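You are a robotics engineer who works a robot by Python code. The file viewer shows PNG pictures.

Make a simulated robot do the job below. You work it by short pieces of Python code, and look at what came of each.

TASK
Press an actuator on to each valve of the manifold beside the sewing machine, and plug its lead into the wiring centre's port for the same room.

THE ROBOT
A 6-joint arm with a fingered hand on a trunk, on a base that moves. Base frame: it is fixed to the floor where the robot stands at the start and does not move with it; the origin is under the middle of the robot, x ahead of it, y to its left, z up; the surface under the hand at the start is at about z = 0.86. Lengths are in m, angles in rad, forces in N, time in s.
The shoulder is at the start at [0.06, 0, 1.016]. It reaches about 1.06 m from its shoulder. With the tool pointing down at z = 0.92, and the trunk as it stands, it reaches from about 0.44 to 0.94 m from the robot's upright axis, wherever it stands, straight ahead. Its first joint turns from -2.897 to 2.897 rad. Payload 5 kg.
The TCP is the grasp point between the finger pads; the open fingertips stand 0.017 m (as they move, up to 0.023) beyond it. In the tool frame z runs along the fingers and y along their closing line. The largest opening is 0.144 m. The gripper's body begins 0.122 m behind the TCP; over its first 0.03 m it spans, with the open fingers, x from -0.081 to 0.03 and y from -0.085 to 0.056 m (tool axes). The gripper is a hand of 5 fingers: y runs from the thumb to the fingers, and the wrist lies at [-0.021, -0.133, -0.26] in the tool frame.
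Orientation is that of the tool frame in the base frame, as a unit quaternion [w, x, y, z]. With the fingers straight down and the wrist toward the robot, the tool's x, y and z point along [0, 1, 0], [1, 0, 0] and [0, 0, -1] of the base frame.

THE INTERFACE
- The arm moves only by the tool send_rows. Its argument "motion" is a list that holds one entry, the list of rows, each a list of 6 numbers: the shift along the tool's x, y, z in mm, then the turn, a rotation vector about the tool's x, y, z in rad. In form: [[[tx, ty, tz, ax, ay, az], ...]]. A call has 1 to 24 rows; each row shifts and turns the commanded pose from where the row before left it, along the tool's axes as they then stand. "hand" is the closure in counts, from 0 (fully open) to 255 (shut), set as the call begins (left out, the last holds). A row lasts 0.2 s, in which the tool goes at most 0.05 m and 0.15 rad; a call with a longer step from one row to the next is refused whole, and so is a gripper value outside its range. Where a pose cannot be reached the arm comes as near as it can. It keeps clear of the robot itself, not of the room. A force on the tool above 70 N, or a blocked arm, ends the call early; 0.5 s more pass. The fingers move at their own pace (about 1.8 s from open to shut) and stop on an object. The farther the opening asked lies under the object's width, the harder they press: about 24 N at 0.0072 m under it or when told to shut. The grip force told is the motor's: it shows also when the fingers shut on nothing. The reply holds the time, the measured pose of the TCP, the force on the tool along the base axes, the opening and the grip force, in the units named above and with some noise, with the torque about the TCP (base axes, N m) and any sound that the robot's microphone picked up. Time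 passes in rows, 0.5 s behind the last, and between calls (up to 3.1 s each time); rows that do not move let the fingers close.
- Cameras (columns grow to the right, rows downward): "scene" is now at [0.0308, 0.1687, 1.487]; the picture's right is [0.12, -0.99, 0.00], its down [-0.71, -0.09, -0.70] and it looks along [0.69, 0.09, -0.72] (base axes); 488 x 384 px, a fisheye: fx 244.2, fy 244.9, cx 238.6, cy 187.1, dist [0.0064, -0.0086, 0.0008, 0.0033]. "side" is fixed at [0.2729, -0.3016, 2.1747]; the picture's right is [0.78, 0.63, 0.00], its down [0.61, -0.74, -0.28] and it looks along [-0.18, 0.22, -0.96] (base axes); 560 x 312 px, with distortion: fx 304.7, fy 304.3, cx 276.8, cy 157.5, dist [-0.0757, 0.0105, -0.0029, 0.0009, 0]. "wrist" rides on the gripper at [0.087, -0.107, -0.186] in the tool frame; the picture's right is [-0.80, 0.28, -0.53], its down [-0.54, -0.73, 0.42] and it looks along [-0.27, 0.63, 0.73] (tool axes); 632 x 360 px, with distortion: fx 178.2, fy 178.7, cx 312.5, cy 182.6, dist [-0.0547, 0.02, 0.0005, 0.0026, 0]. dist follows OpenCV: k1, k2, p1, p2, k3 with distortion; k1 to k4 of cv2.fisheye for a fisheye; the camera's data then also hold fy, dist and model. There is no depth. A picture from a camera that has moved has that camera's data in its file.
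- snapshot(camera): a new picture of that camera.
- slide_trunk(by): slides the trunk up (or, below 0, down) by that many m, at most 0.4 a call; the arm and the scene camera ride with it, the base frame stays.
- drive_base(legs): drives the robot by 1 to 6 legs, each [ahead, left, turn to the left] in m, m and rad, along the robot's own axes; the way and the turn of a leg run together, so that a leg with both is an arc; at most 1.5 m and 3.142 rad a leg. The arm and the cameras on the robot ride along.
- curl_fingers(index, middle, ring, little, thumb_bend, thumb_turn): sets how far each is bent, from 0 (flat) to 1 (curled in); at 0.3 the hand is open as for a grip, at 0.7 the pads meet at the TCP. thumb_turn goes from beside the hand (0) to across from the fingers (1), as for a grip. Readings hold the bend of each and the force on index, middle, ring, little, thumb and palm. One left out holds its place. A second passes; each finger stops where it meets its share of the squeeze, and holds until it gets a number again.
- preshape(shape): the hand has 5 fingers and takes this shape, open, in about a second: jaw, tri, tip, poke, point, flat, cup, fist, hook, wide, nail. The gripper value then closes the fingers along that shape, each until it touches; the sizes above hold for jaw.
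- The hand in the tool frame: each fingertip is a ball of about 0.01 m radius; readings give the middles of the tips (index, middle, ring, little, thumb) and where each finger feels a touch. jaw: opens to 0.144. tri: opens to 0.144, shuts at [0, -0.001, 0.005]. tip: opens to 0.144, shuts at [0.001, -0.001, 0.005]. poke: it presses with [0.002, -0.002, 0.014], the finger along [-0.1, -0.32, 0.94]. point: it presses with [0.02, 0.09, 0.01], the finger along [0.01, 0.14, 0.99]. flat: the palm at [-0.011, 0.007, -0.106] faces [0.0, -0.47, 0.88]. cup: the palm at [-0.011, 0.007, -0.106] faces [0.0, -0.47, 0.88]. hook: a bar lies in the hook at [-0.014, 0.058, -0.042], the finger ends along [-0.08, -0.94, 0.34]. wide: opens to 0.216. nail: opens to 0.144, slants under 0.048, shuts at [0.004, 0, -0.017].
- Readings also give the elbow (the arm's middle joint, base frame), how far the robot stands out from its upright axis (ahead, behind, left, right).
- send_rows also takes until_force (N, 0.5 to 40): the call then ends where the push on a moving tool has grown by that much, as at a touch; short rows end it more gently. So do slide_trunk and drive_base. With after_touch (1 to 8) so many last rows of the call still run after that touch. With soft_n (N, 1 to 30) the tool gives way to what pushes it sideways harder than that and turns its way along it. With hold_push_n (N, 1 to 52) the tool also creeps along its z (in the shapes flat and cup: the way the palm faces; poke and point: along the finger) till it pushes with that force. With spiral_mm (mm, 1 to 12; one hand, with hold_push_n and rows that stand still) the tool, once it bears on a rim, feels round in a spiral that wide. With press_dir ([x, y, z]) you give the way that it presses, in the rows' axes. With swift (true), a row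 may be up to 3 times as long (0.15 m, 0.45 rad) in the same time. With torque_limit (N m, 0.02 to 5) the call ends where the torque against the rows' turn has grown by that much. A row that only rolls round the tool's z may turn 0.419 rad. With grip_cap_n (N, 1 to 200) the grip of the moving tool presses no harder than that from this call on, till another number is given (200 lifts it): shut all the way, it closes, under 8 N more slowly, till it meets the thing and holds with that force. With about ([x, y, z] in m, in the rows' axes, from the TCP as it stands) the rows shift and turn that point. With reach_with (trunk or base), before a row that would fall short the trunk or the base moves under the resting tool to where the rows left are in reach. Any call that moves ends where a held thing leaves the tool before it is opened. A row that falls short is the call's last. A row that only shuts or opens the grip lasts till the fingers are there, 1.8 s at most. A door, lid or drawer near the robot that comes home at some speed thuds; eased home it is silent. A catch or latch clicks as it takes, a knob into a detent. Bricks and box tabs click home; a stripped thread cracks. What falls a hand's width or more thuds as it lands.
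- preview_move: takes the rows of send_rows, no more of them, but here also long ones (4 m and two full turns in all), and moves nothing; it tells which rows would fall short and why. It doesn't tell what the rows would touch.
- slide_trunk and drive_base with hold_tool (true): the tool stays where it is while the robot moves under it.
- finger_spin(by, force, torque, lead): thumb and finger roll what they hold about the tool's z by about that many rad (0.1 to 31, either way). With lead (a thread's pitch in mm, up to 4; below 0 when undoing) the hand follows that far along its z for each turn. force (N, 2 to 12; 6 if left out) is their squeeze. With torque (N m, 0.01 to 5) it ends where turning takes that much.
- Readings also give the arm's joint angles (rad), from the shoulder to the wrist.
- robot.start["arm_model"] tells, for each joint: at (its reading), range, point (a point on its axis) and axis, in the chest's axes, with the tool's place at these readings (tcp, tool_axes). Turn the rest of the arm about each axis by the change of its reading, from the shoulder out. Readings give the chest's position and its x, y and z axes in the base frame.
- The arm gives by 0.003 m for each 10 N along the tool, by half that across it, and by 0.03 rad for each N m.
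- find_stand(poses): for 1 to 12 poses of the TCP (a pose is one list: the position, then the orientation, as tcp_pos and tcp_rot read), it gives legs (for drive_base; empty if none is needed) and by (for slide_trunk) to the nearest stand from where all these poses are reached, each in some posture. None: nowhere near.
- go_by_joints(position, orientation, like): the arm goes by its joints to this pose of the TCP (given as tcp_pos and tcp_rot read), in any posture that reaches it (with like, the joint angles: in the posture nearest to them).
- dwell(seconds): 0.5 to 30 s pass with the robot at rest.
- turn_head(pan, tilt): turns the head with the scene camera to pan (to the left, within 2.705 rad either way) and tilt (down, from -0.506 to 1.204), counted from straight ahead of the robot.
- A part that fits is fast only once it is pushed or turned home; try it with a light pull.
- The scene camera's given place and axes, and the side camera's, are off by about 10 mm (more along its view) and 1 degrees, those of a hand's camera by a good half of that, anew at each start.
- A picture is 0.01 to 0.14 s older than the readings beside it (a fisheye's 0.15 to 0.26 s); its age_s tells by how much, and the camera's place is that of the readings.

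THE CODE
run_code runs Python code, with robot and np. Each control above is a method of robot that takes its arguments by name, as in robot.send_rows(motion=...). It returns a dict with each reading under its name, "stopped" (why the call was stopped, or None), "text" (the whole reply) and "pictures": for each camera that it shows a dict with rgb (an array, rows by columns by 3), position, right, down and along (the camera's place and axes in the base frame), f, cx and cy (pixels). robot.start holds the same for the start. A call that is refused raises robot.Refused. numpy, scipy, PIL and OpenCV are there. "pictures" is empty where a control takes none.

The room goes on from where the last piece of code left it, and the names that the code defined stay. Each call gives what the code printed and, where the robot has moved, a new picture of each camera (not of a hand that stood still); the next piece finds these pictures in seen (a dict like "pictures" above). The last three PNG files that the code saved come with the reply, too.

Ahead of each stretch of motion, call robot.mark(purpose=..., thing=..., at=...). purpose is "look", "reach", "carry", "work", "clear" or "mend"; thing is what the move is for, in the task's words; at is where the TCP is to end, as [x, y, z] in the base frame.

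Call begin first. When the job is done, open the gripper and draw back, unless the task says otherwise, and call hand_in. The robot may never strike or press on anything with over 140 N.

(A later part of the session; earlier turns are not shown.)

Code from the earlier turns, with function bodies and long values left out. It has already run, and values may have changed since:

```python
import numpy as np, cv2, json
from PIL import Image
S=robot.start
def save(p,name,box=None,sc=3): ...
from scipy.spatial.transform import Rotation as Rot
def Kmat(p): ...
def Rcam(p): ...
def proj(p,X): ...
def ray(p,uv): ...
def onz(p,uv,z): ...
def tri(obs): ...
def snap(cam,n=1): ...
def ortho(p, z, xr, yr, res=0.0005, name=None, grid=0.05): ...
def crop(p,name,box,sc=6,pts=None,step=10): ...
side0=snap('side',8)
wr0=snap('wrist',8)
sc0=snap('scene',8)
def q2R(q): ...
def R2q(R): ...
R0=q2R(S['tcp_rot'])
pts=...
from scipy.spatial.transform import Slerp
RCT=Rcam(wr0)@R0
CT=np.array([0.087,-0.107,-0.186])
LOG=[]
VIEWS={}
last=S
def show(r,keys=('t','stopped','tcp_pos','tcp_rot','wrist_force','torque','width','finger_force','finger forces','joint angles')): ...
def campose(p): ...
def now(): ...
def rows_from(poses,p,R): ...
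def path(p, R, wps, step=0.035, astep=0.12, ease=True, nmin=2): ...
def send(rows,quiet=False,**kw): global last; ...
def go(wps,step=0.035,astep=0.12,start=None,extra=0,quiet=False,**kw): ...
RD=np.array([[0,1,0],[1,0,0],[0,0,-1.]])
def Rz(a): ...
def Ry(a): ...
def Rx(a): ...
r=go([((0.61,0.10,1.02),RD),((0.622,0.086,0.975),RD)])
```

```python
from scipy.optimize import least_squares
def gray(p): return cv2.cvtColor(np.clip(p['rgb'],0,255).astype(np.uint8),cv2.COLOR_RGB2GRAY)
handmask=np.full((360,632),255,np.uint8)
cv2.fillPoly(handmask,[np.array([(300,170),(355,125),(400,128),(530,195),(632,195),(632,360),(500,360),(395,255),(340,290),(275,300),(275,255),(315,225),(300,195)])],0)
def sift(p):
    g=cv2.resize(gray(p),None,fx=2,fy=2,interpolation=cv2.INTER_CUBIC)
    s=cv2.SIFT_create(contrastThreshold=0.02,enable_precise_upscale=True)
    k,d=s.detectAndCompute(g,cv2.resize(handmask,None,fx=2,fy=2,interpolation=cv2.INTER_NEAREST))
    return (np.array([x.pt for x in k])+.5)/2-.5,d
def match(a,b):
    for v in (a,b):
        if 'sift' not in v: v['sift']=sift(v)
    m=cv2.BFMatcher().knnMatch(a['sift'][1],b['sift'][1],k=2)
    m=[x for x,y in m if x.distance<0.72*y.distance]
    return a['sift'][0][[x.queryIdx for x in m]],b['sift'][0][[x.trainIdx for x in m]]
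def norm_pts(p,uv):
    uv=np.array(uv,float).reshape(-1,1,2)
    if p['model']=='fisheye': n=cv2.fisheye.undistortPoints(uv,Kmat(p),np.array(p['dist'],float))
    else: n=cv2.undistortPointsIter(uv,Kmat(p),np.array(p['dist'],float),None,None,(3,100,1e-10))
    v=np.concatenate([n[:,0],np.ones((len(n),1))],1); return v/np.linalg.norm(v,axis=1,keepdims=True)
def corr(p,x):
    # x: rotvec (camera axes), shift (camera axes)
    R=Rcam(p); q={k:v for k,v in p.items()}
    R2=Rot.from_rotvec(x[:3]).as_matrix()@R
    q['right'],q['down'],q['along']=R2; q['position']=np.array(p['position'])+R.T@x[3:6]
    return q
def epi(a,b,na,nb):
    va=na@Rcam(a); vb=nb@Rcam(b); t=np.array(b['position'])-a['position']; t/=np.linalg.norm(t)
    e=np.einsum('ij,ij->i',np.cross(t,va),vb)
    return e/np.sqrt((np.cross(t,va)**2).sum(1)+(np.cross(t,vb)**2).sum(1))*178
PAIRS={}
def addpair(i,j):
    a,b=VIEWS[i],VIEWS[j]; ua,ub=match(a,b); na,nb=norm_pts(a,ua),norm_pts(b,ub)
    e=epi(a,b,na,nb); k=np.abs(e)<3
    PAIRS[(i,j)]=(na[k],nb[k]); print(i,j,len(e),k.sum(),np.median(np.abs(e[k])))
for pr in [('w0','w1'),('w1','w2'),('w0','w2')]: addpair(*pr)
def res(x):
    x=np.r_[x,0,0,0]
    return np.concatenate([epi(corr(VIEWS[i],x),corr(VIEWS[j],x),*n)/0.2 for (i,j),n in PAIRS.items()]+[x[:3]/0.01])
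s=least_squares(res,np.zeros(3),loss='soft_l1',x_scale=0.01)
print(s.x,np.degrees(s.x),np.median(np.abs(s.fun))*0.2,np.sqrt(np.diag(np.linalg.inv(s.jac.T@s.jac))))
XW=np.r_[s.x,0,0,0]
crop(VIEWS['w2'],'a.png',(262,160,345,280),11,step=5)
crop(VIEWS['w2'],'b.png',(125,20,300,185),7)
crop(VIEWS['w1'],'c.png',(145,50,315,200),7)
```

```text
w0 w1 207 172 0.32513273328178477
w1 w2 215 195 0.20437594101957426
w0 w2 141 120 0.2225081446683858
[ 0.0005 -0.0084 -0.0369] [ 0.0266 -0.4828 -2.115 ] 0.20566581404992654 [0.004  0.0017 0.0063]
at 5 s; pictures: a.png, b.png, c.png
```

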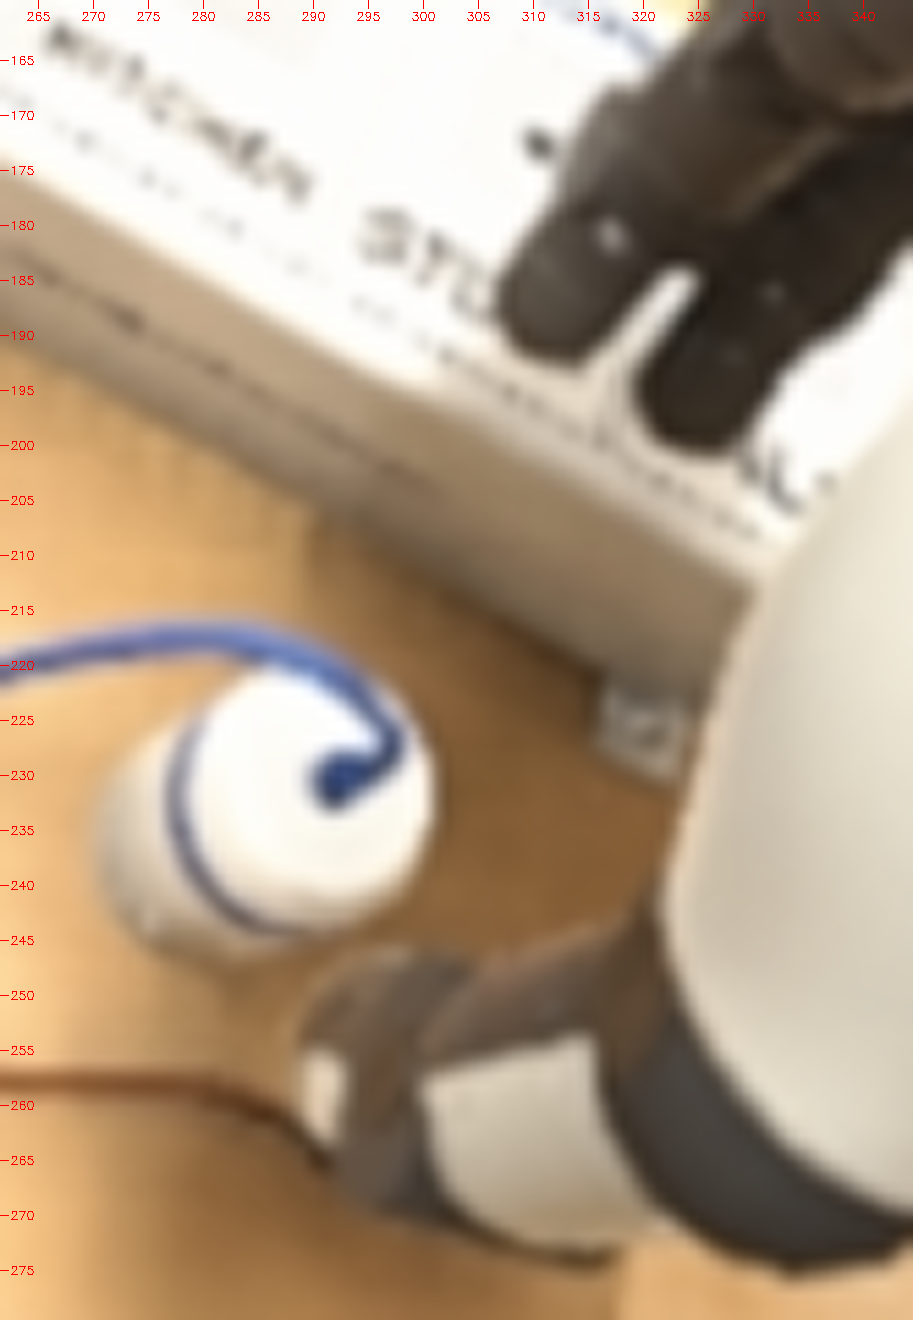

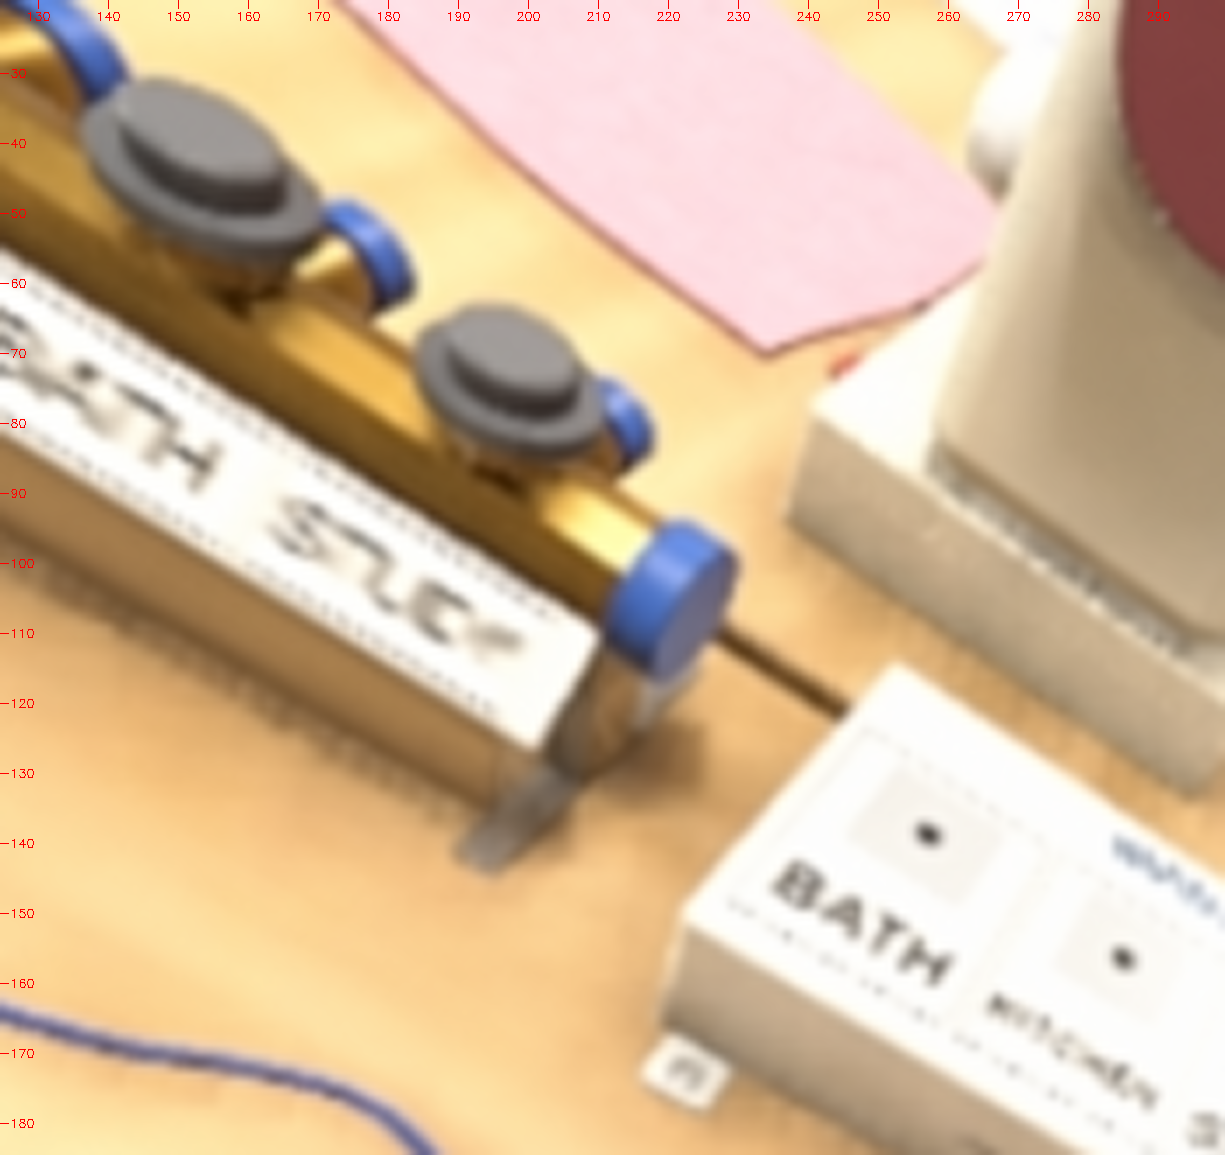

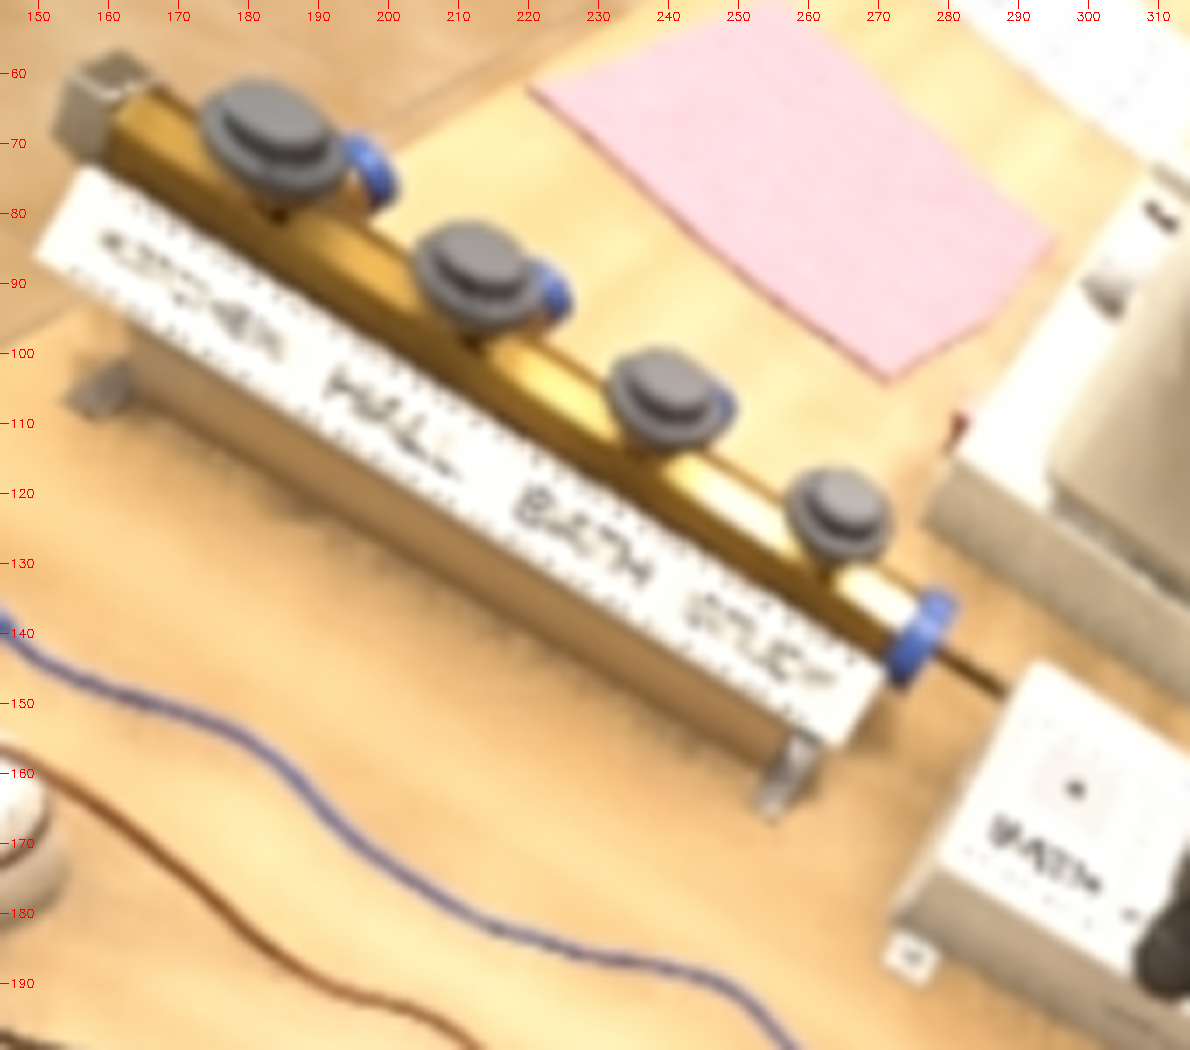

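```python
VIEWS['sd0']=side0
OBS={
'w2':{'V3':(153.6,39.7),'V4':(197.4,69.4),'Lnr':(201.7,127.0),'Lfr':(210.7,109.9),'P1':(257.1,138.6),'P2':(285.0,156.4),'P3':(310.5,172.6),'Wfl':(252.7,113.7),'Wnl':(222.0,150.6),'Tl':(222.6,173.0),'Tr':(319.6,225.3),'pink':(233.9,70.4),'Ablue':(291.7,231.0)},
'w1':{'V1':(184.0,66.6),'V2':(213.0,86.3),'V3':(240.1,104.0),'V4':(265.3,120.6),'Lnr':(264.3,156.6),'Lfr':(271.1,146.4),'Lnl':(149.1,86.1),'Lfl':(157.1,73.3),'P1':(298.1,162.3),'Wfl':(293.1,143.4),'Wnl':(278.1,173.3),'Tl':(274.6,186.4),'pink':(271.6,104.4),'Ablue':(324.8,226.0)},
'w0':{'V1':(260.6,100.3),'V2':(280.2,113.6),'V3':(298.8,126.3),'V4':(316.2,138.1),'Lnr':(313.9,165.6),'Lfr':(319.3,156.1),'Lnl':(235.6,114.1),'Lfl':(241.8,105.1),'Tl':(318.7,187.7),'pink':(307.9,120.7),'Cnl':(147.3,207.0),'Cnr':(364.8,299.3),'Ablack':(200,170.3),'Abrown':(238.2,170.4),'Agrey':(218.5,195.0)},
'sd0':{'V1':(482.2,157.3),'V2':(476,168.8),'V3':(469.8,180.4),'V4':(463.4,192.4),'P1':(442.6,216.7),'P2':(435.8,228.6),'P3':(429,240.9),'P4':(421.9,253.4),'Tl':(425.6,205.2),'Tr':(400.1,247.7),'Wnl':(434.2,202.0),'Wfl':(456.2,217.0),'Wnr':(405.0,251.7),'Wfr':(428.1,267.7),'Lnr':(443.0,195.7),'Lfr':(450.3,198.1),'Lnl':(469.3,147.9),'Lfl':(476.7,149.4),'Ablue':(402.2,224.3)},
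'sc1':{'V1':(171.6,138.3),'V2':(187.0,138.3),'V3':(202.9,138.6),'V4':(219.1,139.1),'P2':(266.7,152.4),'P3':(282.9,153.9),'P4':(298.1,154.4),'Tl':(244.6,174.0),'Tr':(302.9,176.9),'Cnl':(135.7,226.3),'Cnr':(317.3,238.9),'Ablue':(285.7,177.7),'Ablack':(150.9,193.9),'Abrown':(172.1,184.9),'Agrey':(164.9,202.0)}}
LEVEL=[['V1','V2','V3','V4'],['P1','P2','P3','P4','Wnl','Wfl','Wnr','Wfr'],['Tl','Tr'],['Lnr','Lnl'],['Lfr','Lfl'],['Cnl','Cnr'],['Ablue','Ablack','Abrown','Agrey']]
TIPOBS=[('w2',[0.0121,0.0504,0.0058],(312.1,187.3)),('w2',[-0.0133,0.0512,0.0047],(325.0,195.6)),('w0',[-0.0164,0.082,0.0063],(331.0,180.9)),('w0',[-0.0396,0.0829,-0.0005],(344.0,186.6))]
kind=lambda v:'w' if v[0]=='w' else v[:2]
PT={};CX={'w':np.zeros(6),'sd':np.zeros(6),'sc':np.zeros(6)}
def C(v):
    if isinstance(v,str): return corr(VIEWS[v],CX[kind(v)])
    return corr(v,CX['sc' if v['model']=='fisheye' else ('w' if v['rgb'].shape[1]==632 else 'sd')])
def BA(tipw=1.0,verbose=True):
    names=sorted({n for o in OBS.values() for n in o})
    for n in names:
        if n not in PT:
            ob=[(VIEWS[v],o[n]) for v,o in OBS.items() if n in o]
            PT[n]=tri(ob)[0] if len(ob)>1 else onz(*ob[0],0.905)
    def unpack(x): return {'w':x[:6],'sd':x[6:12],'sc':x[12:18]},dict(zip(names,x[18:].reshape(-1,3)))
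    def f(x,det=False):
        cx,pt=unpack(x); out=[]; cams={v:corr(VIEWS[v],cx[kind(v)]) for v in set(OBS)|{a for k in PAIRS for a in k}|{t[0] for t in TIPOBS}}
        for v,o in OBS.items():
            e=proj(cams[v],np.array([pt[n] for n in o]))-np.array(list(o.values()))
            if det: print(v,'rms',np.sqrt((e**2).mean()).round(2),{n:tuple(a.round(1).tolist()) for n,a in zip(o,e) if np.abs(a).max()>0.6})
            e=e.ravel()/0.3; out.append(np.sign(e)*np.sqrt(8*(np.sqrt(1+e*e/4)-1)))
        for g in LEVEL:
            z=np.array([pt[n][2] for n in g if n in pt]); out.append((z-z.mean())/0.0002)
        for v,t,uv in TIPOBS:
            p,R=campose(VIEWS[v]); e=proj(cams[v],p+R@np.array(t))[0]-uv
            if det: print('tip',v,e)
            out.append(e/1.0*tipw)
        for (i,j),n in PAIRS.items():
            e=epi(cams[i],cams[j],*n)/0.4; out.append(np.sign(e)*np.sqrt(np.log1p(e*e)))
        out+= [cx['w'][:3]/0.007,cx['w'][3:]/0.004,cx['sd'][:3]/0.012,cx['sd'][3:]/0.01,cx['sc'][:3]/0.012,cx['sc'][3:]/0.01]
        return np.concatenate(out)
    x0=np.r_[CX['w'],CX['sd'],CX['sc'],np.array([PT[n] for n in names]).ravel()]
    s=least_squares(f,x0,x_scale=0.01,max_nfev=30)
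    cx,pt=unpack(s.x); CX.update(cx); PT.update(pt)
    sd=np.sqrt(np.diag(np.linalg.inv(s.jac.T@s.jac)))
    if verbose:
        f(s.x,True); print(cx,sd[:6])
        for i,n in enumerate(names): print(n,pt[n],(sd[18+3*i:21+3*i]*1000).round(1))
BA()
```

```text
w2 rms 0.15 {}
w1 rms 0.35 {'V4': (-0.7, -0.2), 'Lfr': (-0.3, -1.2)}
w0 rms 0.27 {'V1': (0.7, 0.1), 'Lfr': (-0.1, 0.8)}
sd0 rms 0.22 {'Tr': (0.6, -0.2), 'Wnl': (-0.6, -0.0)}
sc1 rms 0.18 {}
tip w2 [-0.6264 -0.2279]
tip w2 [ 0.613 -0.535]
tip w0 [-0.284   0.7102]
tip w0 [0.3403 0.234 ]
{'w': array([ 0.0073, -0.0025, -0.0241,  0.0032, -0.001 , -0.0034]), 'sd': array([ 0.0015, -0.0038, -0.0231,  0.0067, -0.0024,  0.0157]), 'sc': array([ 0.0059,  0.0068, -0.0155,  0.0061,  0.0113,  0.0039])} [0.002  0.0018 0.0031 0.0009 0.0009 0.0034]
Ablack [0.5048 0.5171 0.9085] [2.6 1.7 2.9]
Ablue [0.6266 0.0817 0.9084] [2.4 1.6 2.9]
Abrown [0.5523 0.4555 0.9085] [2.7 1.6 2.9]
Agrey [0.4772 0.4575 0.9085] [2.5 1.6 2.9]
Cnl [0.4091 0.5581 0.8513] [2.6 1.9 3.3]
Cnr [ 0.4282 -0.0241  0.8513] [2.5 2.4 3.3]
Lfl [0.7194 0.5474 0.9304] [2.7 1.8 2.7]
Lfr [0.7273 0.2869 0.9305] [2.4 1.5 2.7]
Lnl [0.6977 0.5485 0.9092] [2.7 1.8 2.7]
Lnr [0.7052 0.2856 0.9092] [2.4 1.5 2.7]
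P1 [0.7468 0.2077 0.9127] [2.5 1.5 2.7]
P2 [0.7485 0.1488 0.9127] [2.5 1.5 2.7]
P3 [0.75   0.0894 0.9127] [2.5 1.5 2.7]
P4 [0.7529 0.0306 0.9127] [2.7 1.8 2.7]
Tl [0.6809 0.2256 0.8594] [2.5 1.5 2.8]
Tr [0.6879 0.0101 0.8594] [2.5 1.7 2.9]
V1 [0.7445 0.5114 0.9623] [2.6 1.6 2.6]
V2 [0.7461 0.4499 0.9623] [2.5 1.6 2.6]
V3 [0.7484 0.3885 0.9623] [2.4 1.6 2.6]
V4 [0.7505 0.3274 0.9624] [2.3 1.5 2.6]
Wfl [0.7947 0.2427 0.9127] [2.6 1.5 2.7]
Wfr [ 0.8021 -0.0023  0.9127] [2.9 2.1 2.7]
Wnl [0.6848 0.2382 0.9127] [2.4 1.5 2.7]
Wnr [ 0.6935 -0.0057  0.9127] [2.7 2.1 2.7]
pink [0.9433 0.362  0.8626] [3.4 1.9 3.3]
at 5 s; pictures: none, as the robot has not moved
```

```python
def circ(c,r,R=np.eye(3),n=48):
    a=np.linspace(0,2*np.pi,n+1); return np.array(c)+(np.stack([r*np.cos(a),r*np.sin(a),0*a],1))@R.T
def overlay(p,name,box,sc,curves,step=10):
    im=crop(p,None,box,sc,step=step); x0,y0=max(int(box[0]),0),max(int(box[1]),0)
    cols=[(0,255,0),(255,0,255),(0,200,255),(255,0,0),(255,255,0),(0,0,255)]
    for i,cu in enumerate(curves):
        cu=np.atleast_2d(cu); uv=(proj(p,cu)-[x0,y0]+.5)*sc-.5
        if len(cu)==1: cv2.drawMarker(im,tuple(int(round(a)) for a in uv[0]),cols[i%6],cv2.MARKER_CROSS,9,1)
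        else: cv2.polylines(im,[np.round(uv*16).astype(np.int32)],False,cols[i%6],1,cv2.LINE_AA,4)
    if name: Image.fromarray(im).save(name)
    return im
def boxat(p,X,h,hv=None):
    u,v=proj(p,X)[0]; hv=hv or h; return (int(u-h),int(v-hv),int(u+h),int(v+hv))
def hcat(ims,name):
    H=max(i.shape[0] for i in ims); Image.fromarray(np.concatenate([np.pad(i,((0,H-i.shape[0]),(0,4),(0,0))) for i in ims],1)).save(name)
def actc(a,z0=0.855,r=0.02): return [circ([a[0],a[1],z0],r),circ([a[0],a[1],z0+0.038],r),circ([a[0],a[1],z0+0.05],r)]
ims=[]
for v,n,h,sc in [('w2','Ablue',22,12),('w1','Agrey',33,8),('w0','Ablack',18,14)]:
    p=C(v); ims.append(overlay(p,None,boxat(p,PT[n]-[0,0,0.02],h),sc,actc(PT[n])))
hcat(ims,'a.png')
ims=[]
for v,n,h,sc in [('w2','V3',24,11),('w2','V4',20,13),('w1','V1',16,16)]:
    p=C(v); ims.append(overlay(p,None,boxat(p,PT[n]-[0,0,0.005],h),sc,[circ(PT[n],0.0115),circ(PT[n]-[0,0,0.009],0.0115),circ(PT[n]-[0,0,0.009],0.018)]))
hcat(ims,'b.png')
p=C('w2'); ortho(p,0.861,(0.50,0.58),(0.02,0.14),0.0001,'c.png',0.01)
```

```text
at 5 s; pictures: a.png, b.png, c.png
```

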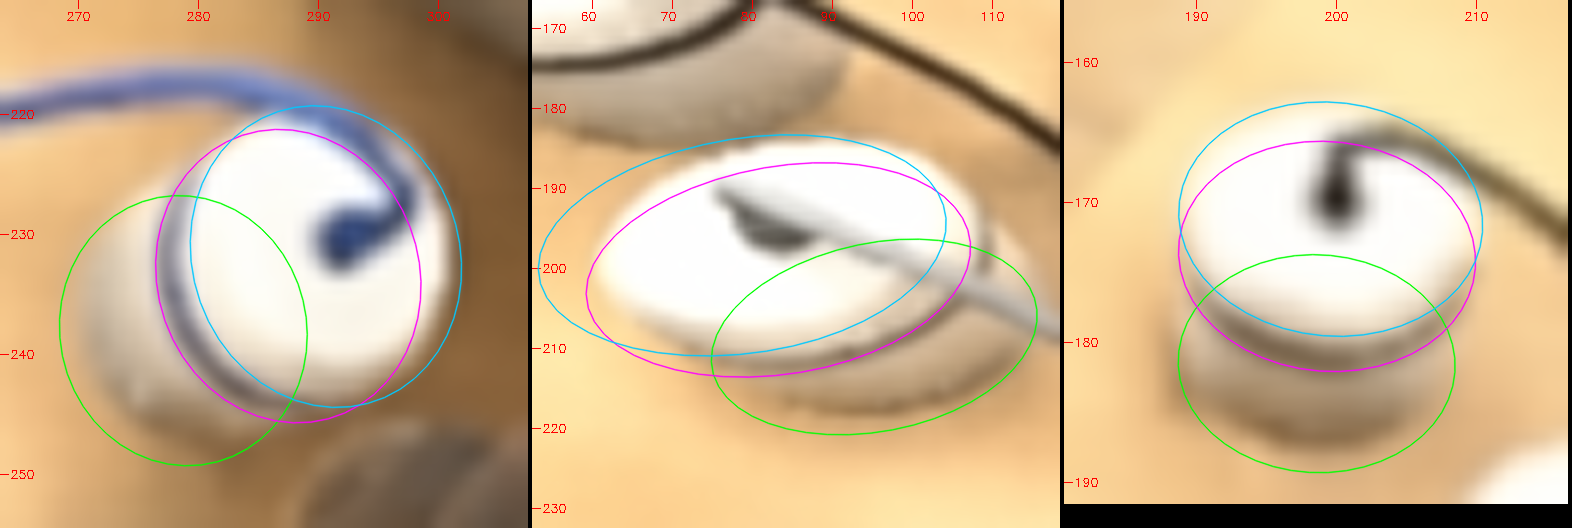

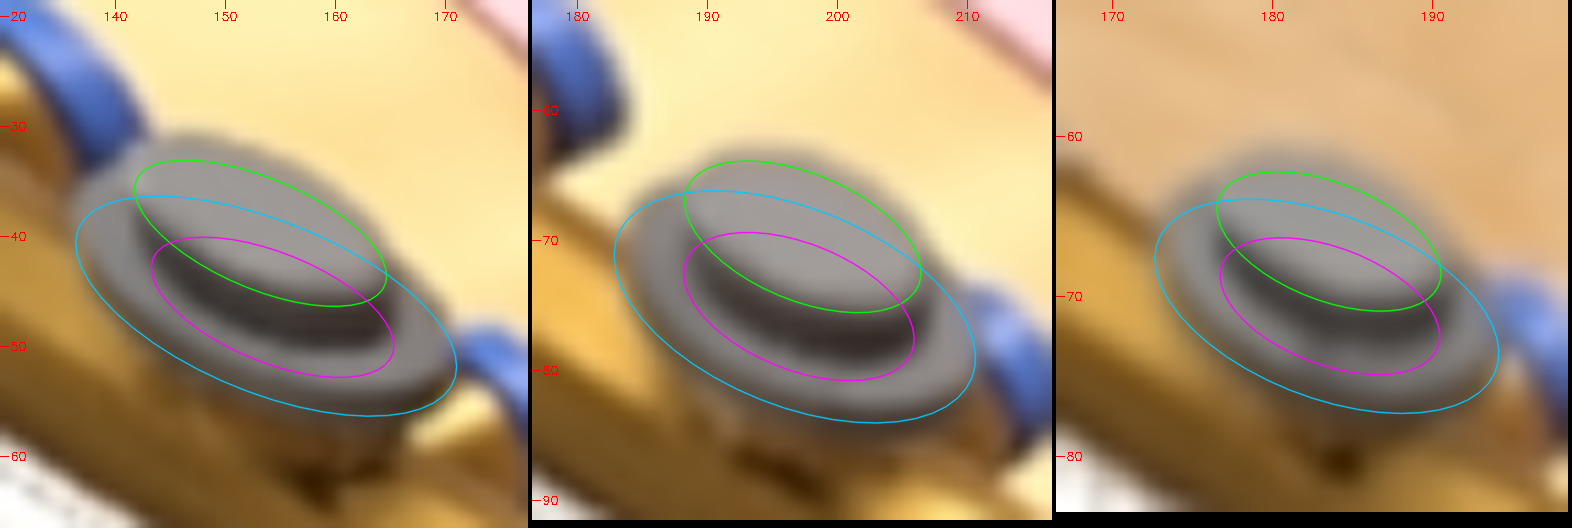

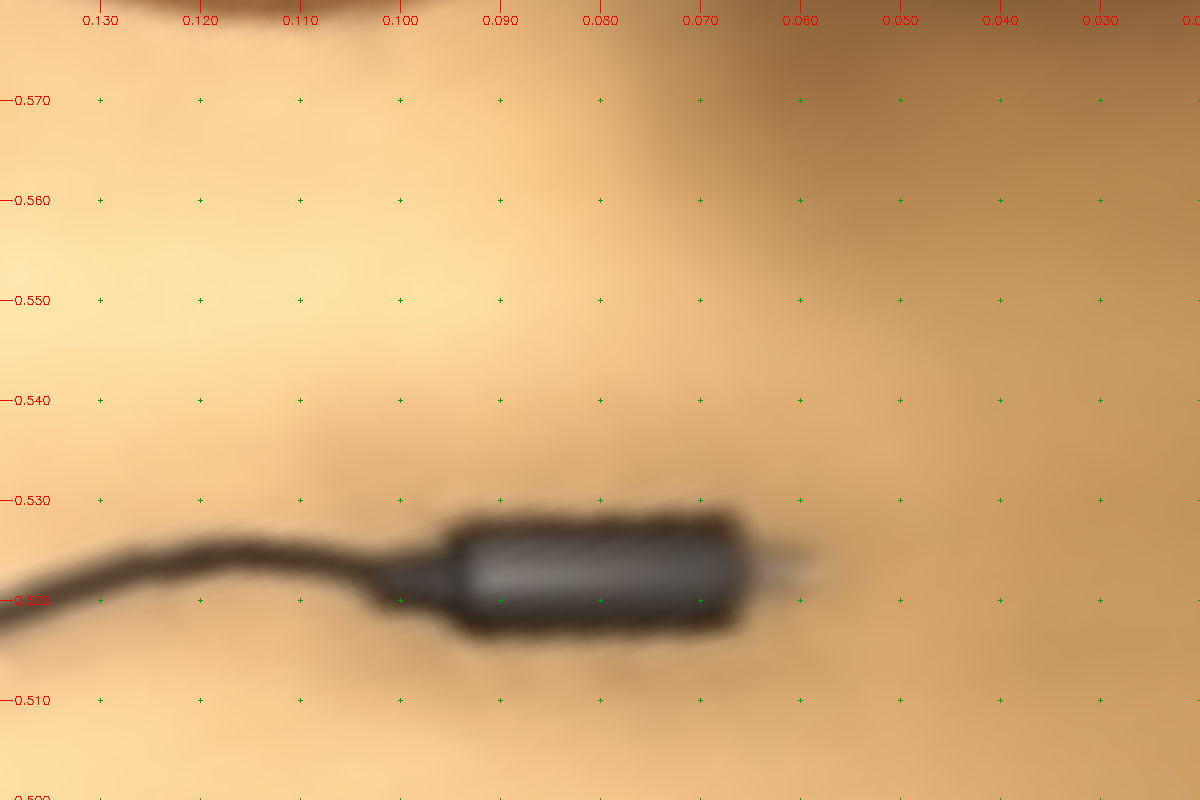

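```python
r=go([((0.6262,0.0820,0.94),RD),((0.6262,0.0820,0.891),RD)],step=0.025,hand=130)
VIEWS['w3']=snap('wrist',4); print(campose(VIEWS['w3'])); print(r['fingertips'])
def actc(a,z0=0.860,r=0.019): return [circ([a[0],a[1],z0],r),circ([a[0],a[1],z0+0.034],r),np.array([[a[0],a[1],z0+0.047]])]
def tipsw(r,v):
    p,R=campose(v); return [x[None] for x in np.array(r['fingertips'])@R.T+p]
overlay(C('w3'),'a.png',(270,170,350,270),11,actc(PT['Ablue'])+tipsw(r,VIEWS['w3']))
```

```text
t : 6.0
stopped : None
tcp_pos : [0.6282, 0.0817, 0.9101]
tcp_rot : [0.029, 0.704, 0.709, 0.025]
wrist_force : [-13.4, 0.1, 33.5]
torque : [-0.39, -2.09, -0.1]
width : 0.0676
finger_force : 0.0
finger forces : [1.0, 34.8, 0.0, 0.0, 0.0, 0.0]
joint angles : [-0.143, 0.079, 0.0, 2.115, -0.457, 0.288, 0.401]
  + touch : [[0.0128, 0.0575, -0.0013], [-0.0118, 0.0589, -0.0013], None, None, None]
  + joints allow a turn about the tool's z of : [0.0, 0.0]
(array([0.6271, 0.0814, 0.9108]), array([[-0.0052,  0.997 ,  0.0775],
       [ 1.    ,  0.0054, -0.0022],
       [-0.0026,  0.0775, -0.997 ]]))
[[0.0111, 0.0437, 0.0056], [-0.0134, 0.0378, 0.0032], [-0.0344, -0.0111, -0.0777], [-0.0529, -0.0121, -0.0865], [-0.0004, -0.0469, 0.0038]]
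at 6 s; pictures: scene, wrist, side, a.png
```

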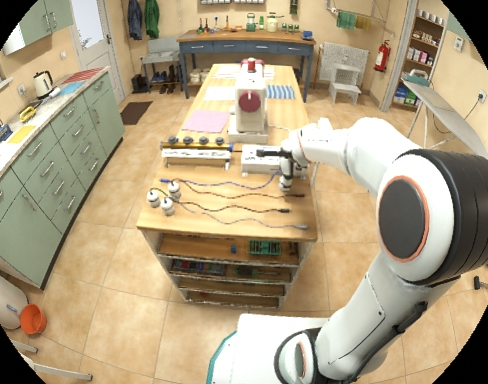

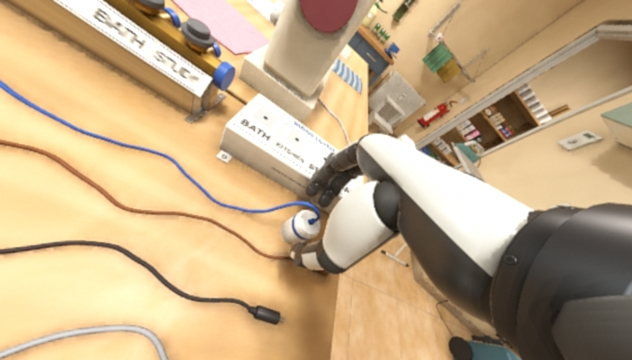

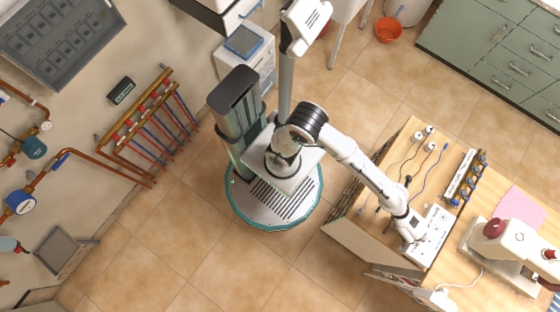

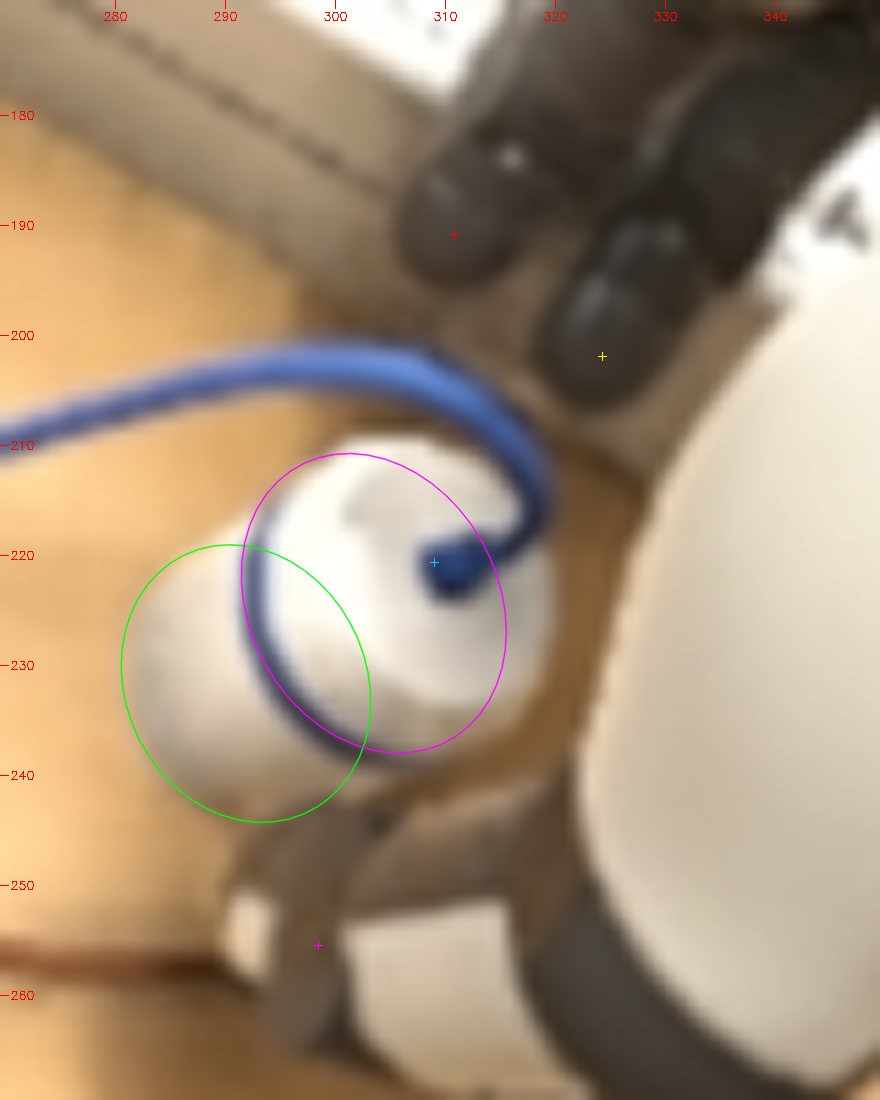

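```python
def planeview(p,O,U,V,ur,vr,res=0.0002,grid=0.01,name=None):
    us=np.arange(ur[0],ur[1],res); vs=np.arange(vr[0],vr[1],res); A,B=np.meshgrid(us,vs)
    X=np.array(O)+A[...,None]*np.array(U)+B[...,None]*np.array(V); uv=proj(p,X.reshape(-1,3)).astype(np.float32)
    im=cv2.remap(np.asarray(p['rgb'],np.float32),uv[:,0].reshape(A.shape),uv[:,1].reshape(A.shape),cv2.INTER_CUBIC)
    im=np.ascontiguousarray(np.clip(im,0,255).astype(np.uint8))
    for a in np.arange(np.ceil(ur[0]/grid-1e-6)*grid,ur[1],grid):
        c=int(round((a-ur[0])/res)); cv2.putText(im,'%d'%round(a*1000),(c-8,12),0,0.35,(255,0,0),1)
        for b in np.arange(np.ceil(vr[0]/grid-1e-6)*grid,vr[1],grid):
            rr=int(round((b-vr[0])/res)); cv2.drawMarker(im,(c,rr),(0,200,0),cv2.MARKER_CROSS,4,1)
    for b in np.arange(np.ceil(vr[0]/grid-1e-6)*grid,vr[1],grid):
        cv2.putText(im,'%d'%round(b*1000),(2,int(round((b-vr[0])/res))+4),0,0.35,(255,0,0),1)
    if name: Image.fromarray(im).save(name)
    return im
p,R=campose(VIEWS['w3']); planeview(C('w3'),p+R[:,0]*0.012,R[:,1],R[:,2],(-0.09,0.12),(-0.13,0.03),name='a.png')
AM=S['arm_model']; AX=np.array(AM['axis']); APT=np.array(AM['point']); AT=np.array(AM['at']); RNG=np.array(AM['range']); JI=[0,1,3,4,5,6]
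def fk(q,chest):
    R=np.eye(3);t=np.zeros(3);J=[];pts=[]
    for i in JI:
        a=AX[i]/np.linalg.norm(AX[i]); J.append((R@a,R@APT[i]+t)); pts.append(R@APT[i]+t+chest)
        Ri=Rot.from_rotvec(a*(q[i]-AT[i])).as_matrix(); ti=APT[i]-Ri@APT[i]
        t=R@ti+t; R=R@Ri
    p=R@np.array(AM['tcp'])+t
    Jm=np.array([np.r_[np.cross(a,p-o),a] for a,o in J]).T
    return p+chest,R@np.array(AM['tool_axes']).T,Jm,pts
def ik(p,R,q,chest):
    q=np.array(q,float)
    for it in range(60):
        p1,R1,J,_=fk(q,chest); e=np.r_[p-p1,Rot.from_matrix(R@R1.T).as_rotvec()]
        if np.linalg.norm(e)<1e-5: break
        d=np.linalg.solve(J.T@J+1e-4*np.eye(6),J.T@e); d*=min(1,0.2/np.abs(d).max()); q[JI]+=d
    return q,np.linalg.norm(e),np.linalg.svd(J*np.array([1,1,1,.3,.3,.3])[:,None])[1][-1]
def track(wps,q,chest,n=12,pr=True):
    p,R=fk(q,chest)[:2]; out=[]
    for p1,R1 in wps:
        sl=Slerp([0,1],Rot.from_matrix([R,R1])); sm=9;em=0
        for s in np.linspace(0,1,n+1)[1:]:
            q,e,sv=ik(p+(np.array(p1)-p)*s,sl(s).as_matrix(),q,chest); sm=min(sm,sv);em=max(em,e)
        p,R=np.array(p1,float),R1; lim=((q<RNG[:,0]-1e-6)|(q>RNG[:,1]+1e-6)).any()
        if pr: print(p,q[JI].round(2),'sv %.3f min %.3f err %.4f'%(sv,sm,em),'LIMIT' if lim else '')
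        out.append((q.copy(),sm,em,lim))
    return out
chest=np.array(last['chest position']); q=np.array(last['joint angles']); print(fk(q,chest)[:2])
def Rplug(yaw,tilt):  # tilt>0: index side down
    return Rz(yaw)@RD@Ry(-tilt)
print(Rplug(0,45))
for dz in (0,-0.15):
  for yaw in (-55,55):
    print('dz',dz,'yaw',yaw); ch=chest+[0,0,dz]; q0=ik(np.array([0.627,0.082,0.93]),RD,LOG[1]['joint angles'],ch)[0]
    track([((0.626,0.082,0.93),Rz(yaw)@RD),((0.626,0.082,0.893),Rz(yaw)@RD),((0.66,0.15,1.04),Rz(yaw/2)@RD),((0.748,0.388,1.0),RD)],q0,ch)
```

```text
(array([0.6289, 0.0802, 0.9083]), array([[-0.0073,  0.9971,  0.0753],
       [ 1.    ,  0.0075, -0.0026],
       [-0.0032,  0.0753, -0.9972]]))
[[ 0.      1.      0.    ]
 [ 0.7071  0.     -0.7071]
 [-0.7071  0.     -0.7071]]
dz 0 yaw -55
[0.626 0.082 0.93 ] [-0.36  0.25  1.81 -1.08  1.22  1.36] sv 0.112 min 0.057 err 0.0000 
[0.626 0.082 0.893] [-0.36  0.3   1.84 -1.09  1.15  1.45] sv 0.111 min 0.111 err 0.0000 
[0.66 0.15 1.04] [-0.39  0.19  1.62 -0.9   1.14  0.8 ] sv 0.104 min 0.104 err 0.0000 
[0.748 0.388 1.   ] [-0.58  0.69  0.98 -0.72  1.11  0.44] sv 0.068 min 0.068 err 0.0000 
dz 0 yaw 55
[0.626 0.082 0.93 ] [ 0.07  0.26  1.8   0.47  1.02 -1.74] sv 0.108 min 0.053 err 0.0000 
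[0.626 0.082 0.893] [ 0.07  0.31  1.83  0.54  0.94 -1.79] sv 0.103 min 0.103 err 0.0000 
[0.66 0.15 1.04] [-0.14  0.15  1.66  0.08  0.86 -0.72] sv 0.096 min 0.093 err 0.0000 
[0.748 0.388 1.   ] [-0.58  0.69  0.98 -0.72  1.11  0.44] sv 0.068 min 0.068 err 0.0000 
dz -0.15 yaw -55
[0.626 0.082 0.93 ] [-0.36  0.16  1.55 -1.11  1.56  1.  ] sv 0.103 min 0.096 err 0.0000 
[0.626 0.082 0.893] [-0.36  0.17  1.63 -1.09  1.47  1.09] sv 0.107 min 0.104 err 0.0000 
[0.66 0.15 1.04] [-0.39  0.21  1.22 -0.95  1.54  0.45] sv 0.084 min 0.084 err 0.0000 
[0.748 0.388 1.   ] [-0.58  0.91  0.25 -0.87  1.72  0.01] sv 0.016 min 0.016 err 0.0105 
dz -0.15 yaw 55
[0.626 0.082 0.93 ] [ 0.07  0.17  1.54  0.22  1.35 -1.59] sv 0.109 min 0.093 err 0.0000 
[0.626 0.082 0.893] [ 0.07  0.18  1.62  0.28  1.26 -1.62] sv 0.112 min 0.109 err 0.0000 
[0.66 0.15 1.04] [-0.14  0.17  1.27 -0.13  1.29 -0.74] sv 0.091 min 0.091 err 0.0000 
[0.748 0.388 1.   ] [-0.58  1.    0.08 -0.91  1.82 -0.06] sv 0.007 min 0.007 err 0.0095
at 6 s; pictures: a.png
```

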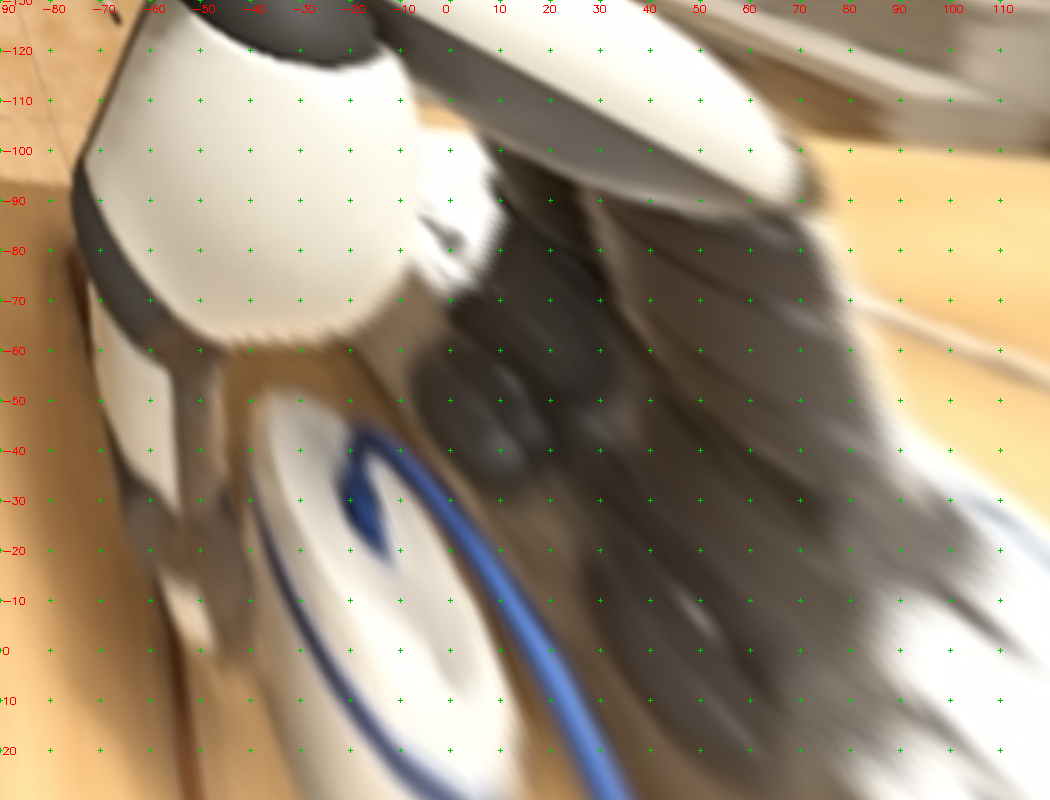

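```python
robot.mark(purpose='mend',thing='actuator with the blue lead',at=[0.625,0.082,0.893])
Rb=Rz(-60)@RD
r=go([((0.6255,0.082,0.925),RD),((0.625,0.0817,0.928),Rz(-25)@RD),((0.625,0.0817,0.922),Rb)],start=(np.array([0.6262,0.082,0.891]),RD),hand=153,step=0.025,astep=0.14)
VIEWS['w4']=snap('wrist',4); print(campose(VIEWS['w4'])); print(r['fingertips'])
overlay(C('w4'),'a.png',(250,150,360,290),8,actc([0.626,0.080])+tipsw(r,VIEWS['w4']))
```

```text
t : 9.1
stopped : None
tcp_pos : [0.6244, 0.0808, 0.921]
tcp_rot : [-0.001, 0.966, 0.258, 0.002]
wrist_force : [-0.1, 1.1, -0.3]
torque : [0.04, 0.01, 0.02]
width : 0.0563
finger_force : 0.1
finger forces : [0.1, 0.1, 0.0, 0.1, 0.1, 0.0]
joint angles : [-0.368, 0.276, 0.0, 1.799, -1.093, 1.272, 1.431]
  + joints allow a turn about the tool's z of : [2.793, -0.873]
(array([0.6258, 0.081 , 0.922 ]), array([[ 0.8673,  0.4977,  0.0078],
       [ 0.4977, -0.8673,  0.0013],
       [ 0.0074,  0.0028, -1.    ]]))
[[0.0118, 0.038, 0.0058], [-0.0121, 0.0395, 0.0057], [-0.0348, -0.0106, -0.0786], [-0.0516, -0.0125, -0.0875], [0.0004, -0.0406, 0.0043]]
at 9 s; pictures: scene, wrist, side, a.png
```

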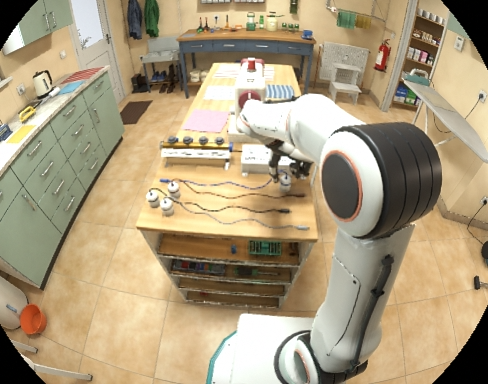

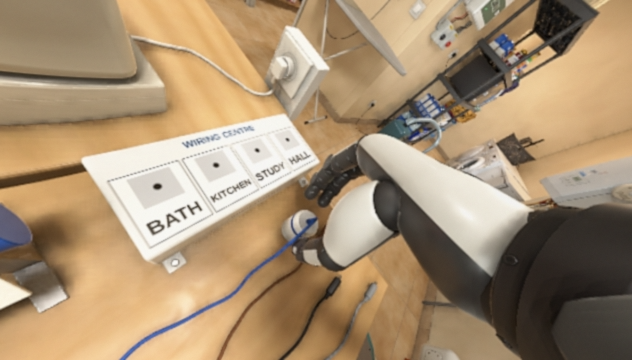

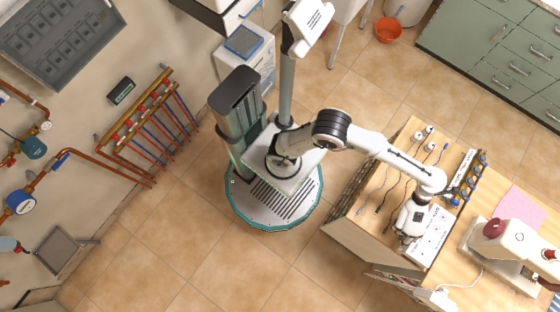

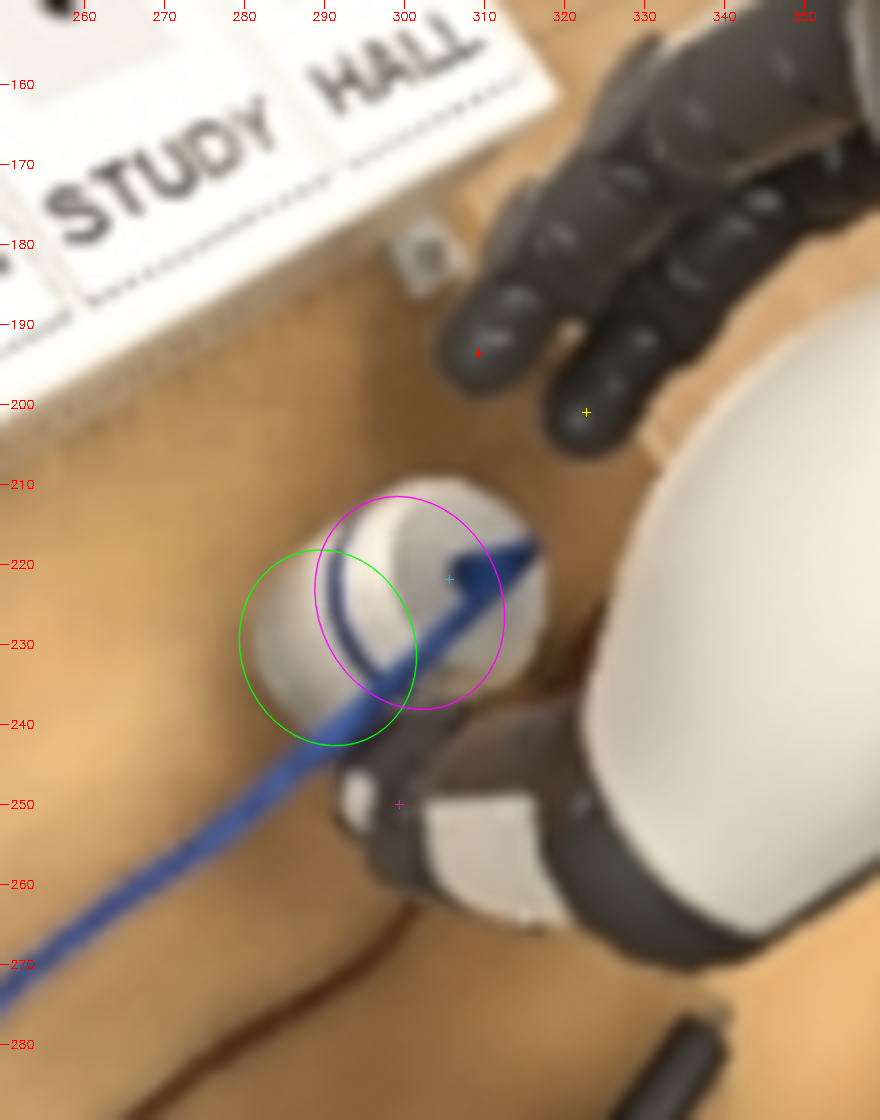

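```python
def blob(p,uv,h=3,it=3):
    g=np.asarray(p['rgb'],np.float32).mean(2); u,v=uv
    for _ in range(it):
        x0,y0=int(round(u))-h,int(round(v))-h; w=g[y0:y0+2*h+1,x0:x0+2*h+1]
        bg=np.percentile(w,70); d=np.clip(bg-w-0.15*(bg-w.min()),0,None); yy,xx=np.mgrid[:2*h+1,:2*h+1]
        u,v=x0+(d*xx).sum()/d.sum(),y0+(d*yy).sum()/d.sum()
    return (round(float(u),2),round(float(v),2))
for v,ns,hs in [('w4',['P1','P2','P3','P4'],[8,6,5,4]),('w3',['P1','P2'],[4,4]),('w2',['P1','P2'],[3,3]),('w1',['P1'],[2]),('sd0',['P1','P2','P3','P4'],[2]*4)]:
    for n,h in zip(ns,hs):
        g=proj(C(v),PT[n])[0]; b=blob(VIEWS[v],g,h); print(v,n,g,b); OBS.setdefault(v,{})[n]=b
for v,box,nm in [('w4',(70,100,330,285),'a.png'),('w3',(150,10,340,175),'b.png')]:
    overlay(C(v),nm,box,6,[PT[n][None] for n in PT if n[0] in 'PWTLVp'])
for pr in [('w2','w3'),('w1','w3'),('w2','w4'),('w3','w4')]: addpair(*pr)
```

```text
w4 P1 [146.5965 183.5672] (157.0, 186.08)
w4 P2 [208.3442 162.6904] (215.61, 164.7)
w4 P3 [251.6312 148.3621] (256.76, 149.85)
w4 P4 [282.4665 137.4658] (287.08, 139.21)
w3 P1 [264.4937 116.3278] (265.18, 117.4)
w3 P2 [295.8195 137.8121] (296.57, 139.12)
w2 P1 [257.1875 138.6929] (257.18, 138.75)
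w2 P2 [284.9288 156.2501] (285.01, 156.47)
w1 P1 [297.88   162.1559] (298.19, 162.26)
sd0 P1 [442.526  216.7816] (442.55, 216.66)
sd0 P2 [435.8461 228.6296] (435.87, 228.58)
sd0 P3 [428.8563 240.8083] (429.01, 240.85)
sd0 P4 [422.0551 253.3001] (421.83, 253.43)
Traceback (most recent call last):
  File "code14", line 13, in <module>
    overlay(C(v),nm,box,6,[PT[n][None] for n in PT if n[0] in 'PWTLVp'])
    ~~~~~~~^^^^^^^^^^^^^^^^^^^^^^^^^^^^^^^^^^^^^^^^^^^^^^^^^^^^^^^^^^^^^
  File "code10", line 9, in overlay
    if len(cu)==1: cv2.drawMarker(im,tuple(int(round(a)) for a in uv[0]),cols[i%6],cv2.MARKER_CROSS,9,1)
                   ~~~~~~~~~~~~~~^^^^^^^^^^^^^^^^^^^^^^^^^^^^^^^^^^^^^^^^^^^^^^^^^^^^^^^^^^^^^^^^^^^^^^^
cv2.error: OpenCV(4.12.0) :-1: error: (-5:Bad argument) in function 'drawMarker'
> Overload resolution failed:
>  - Can't parse 'position'. Sequence item with index 0 has a wrong type
>  - Can't parse 'position'. Sequence item with index 0 has a wrong type
at 9 s; pictures: none, as the robot has not moved
```

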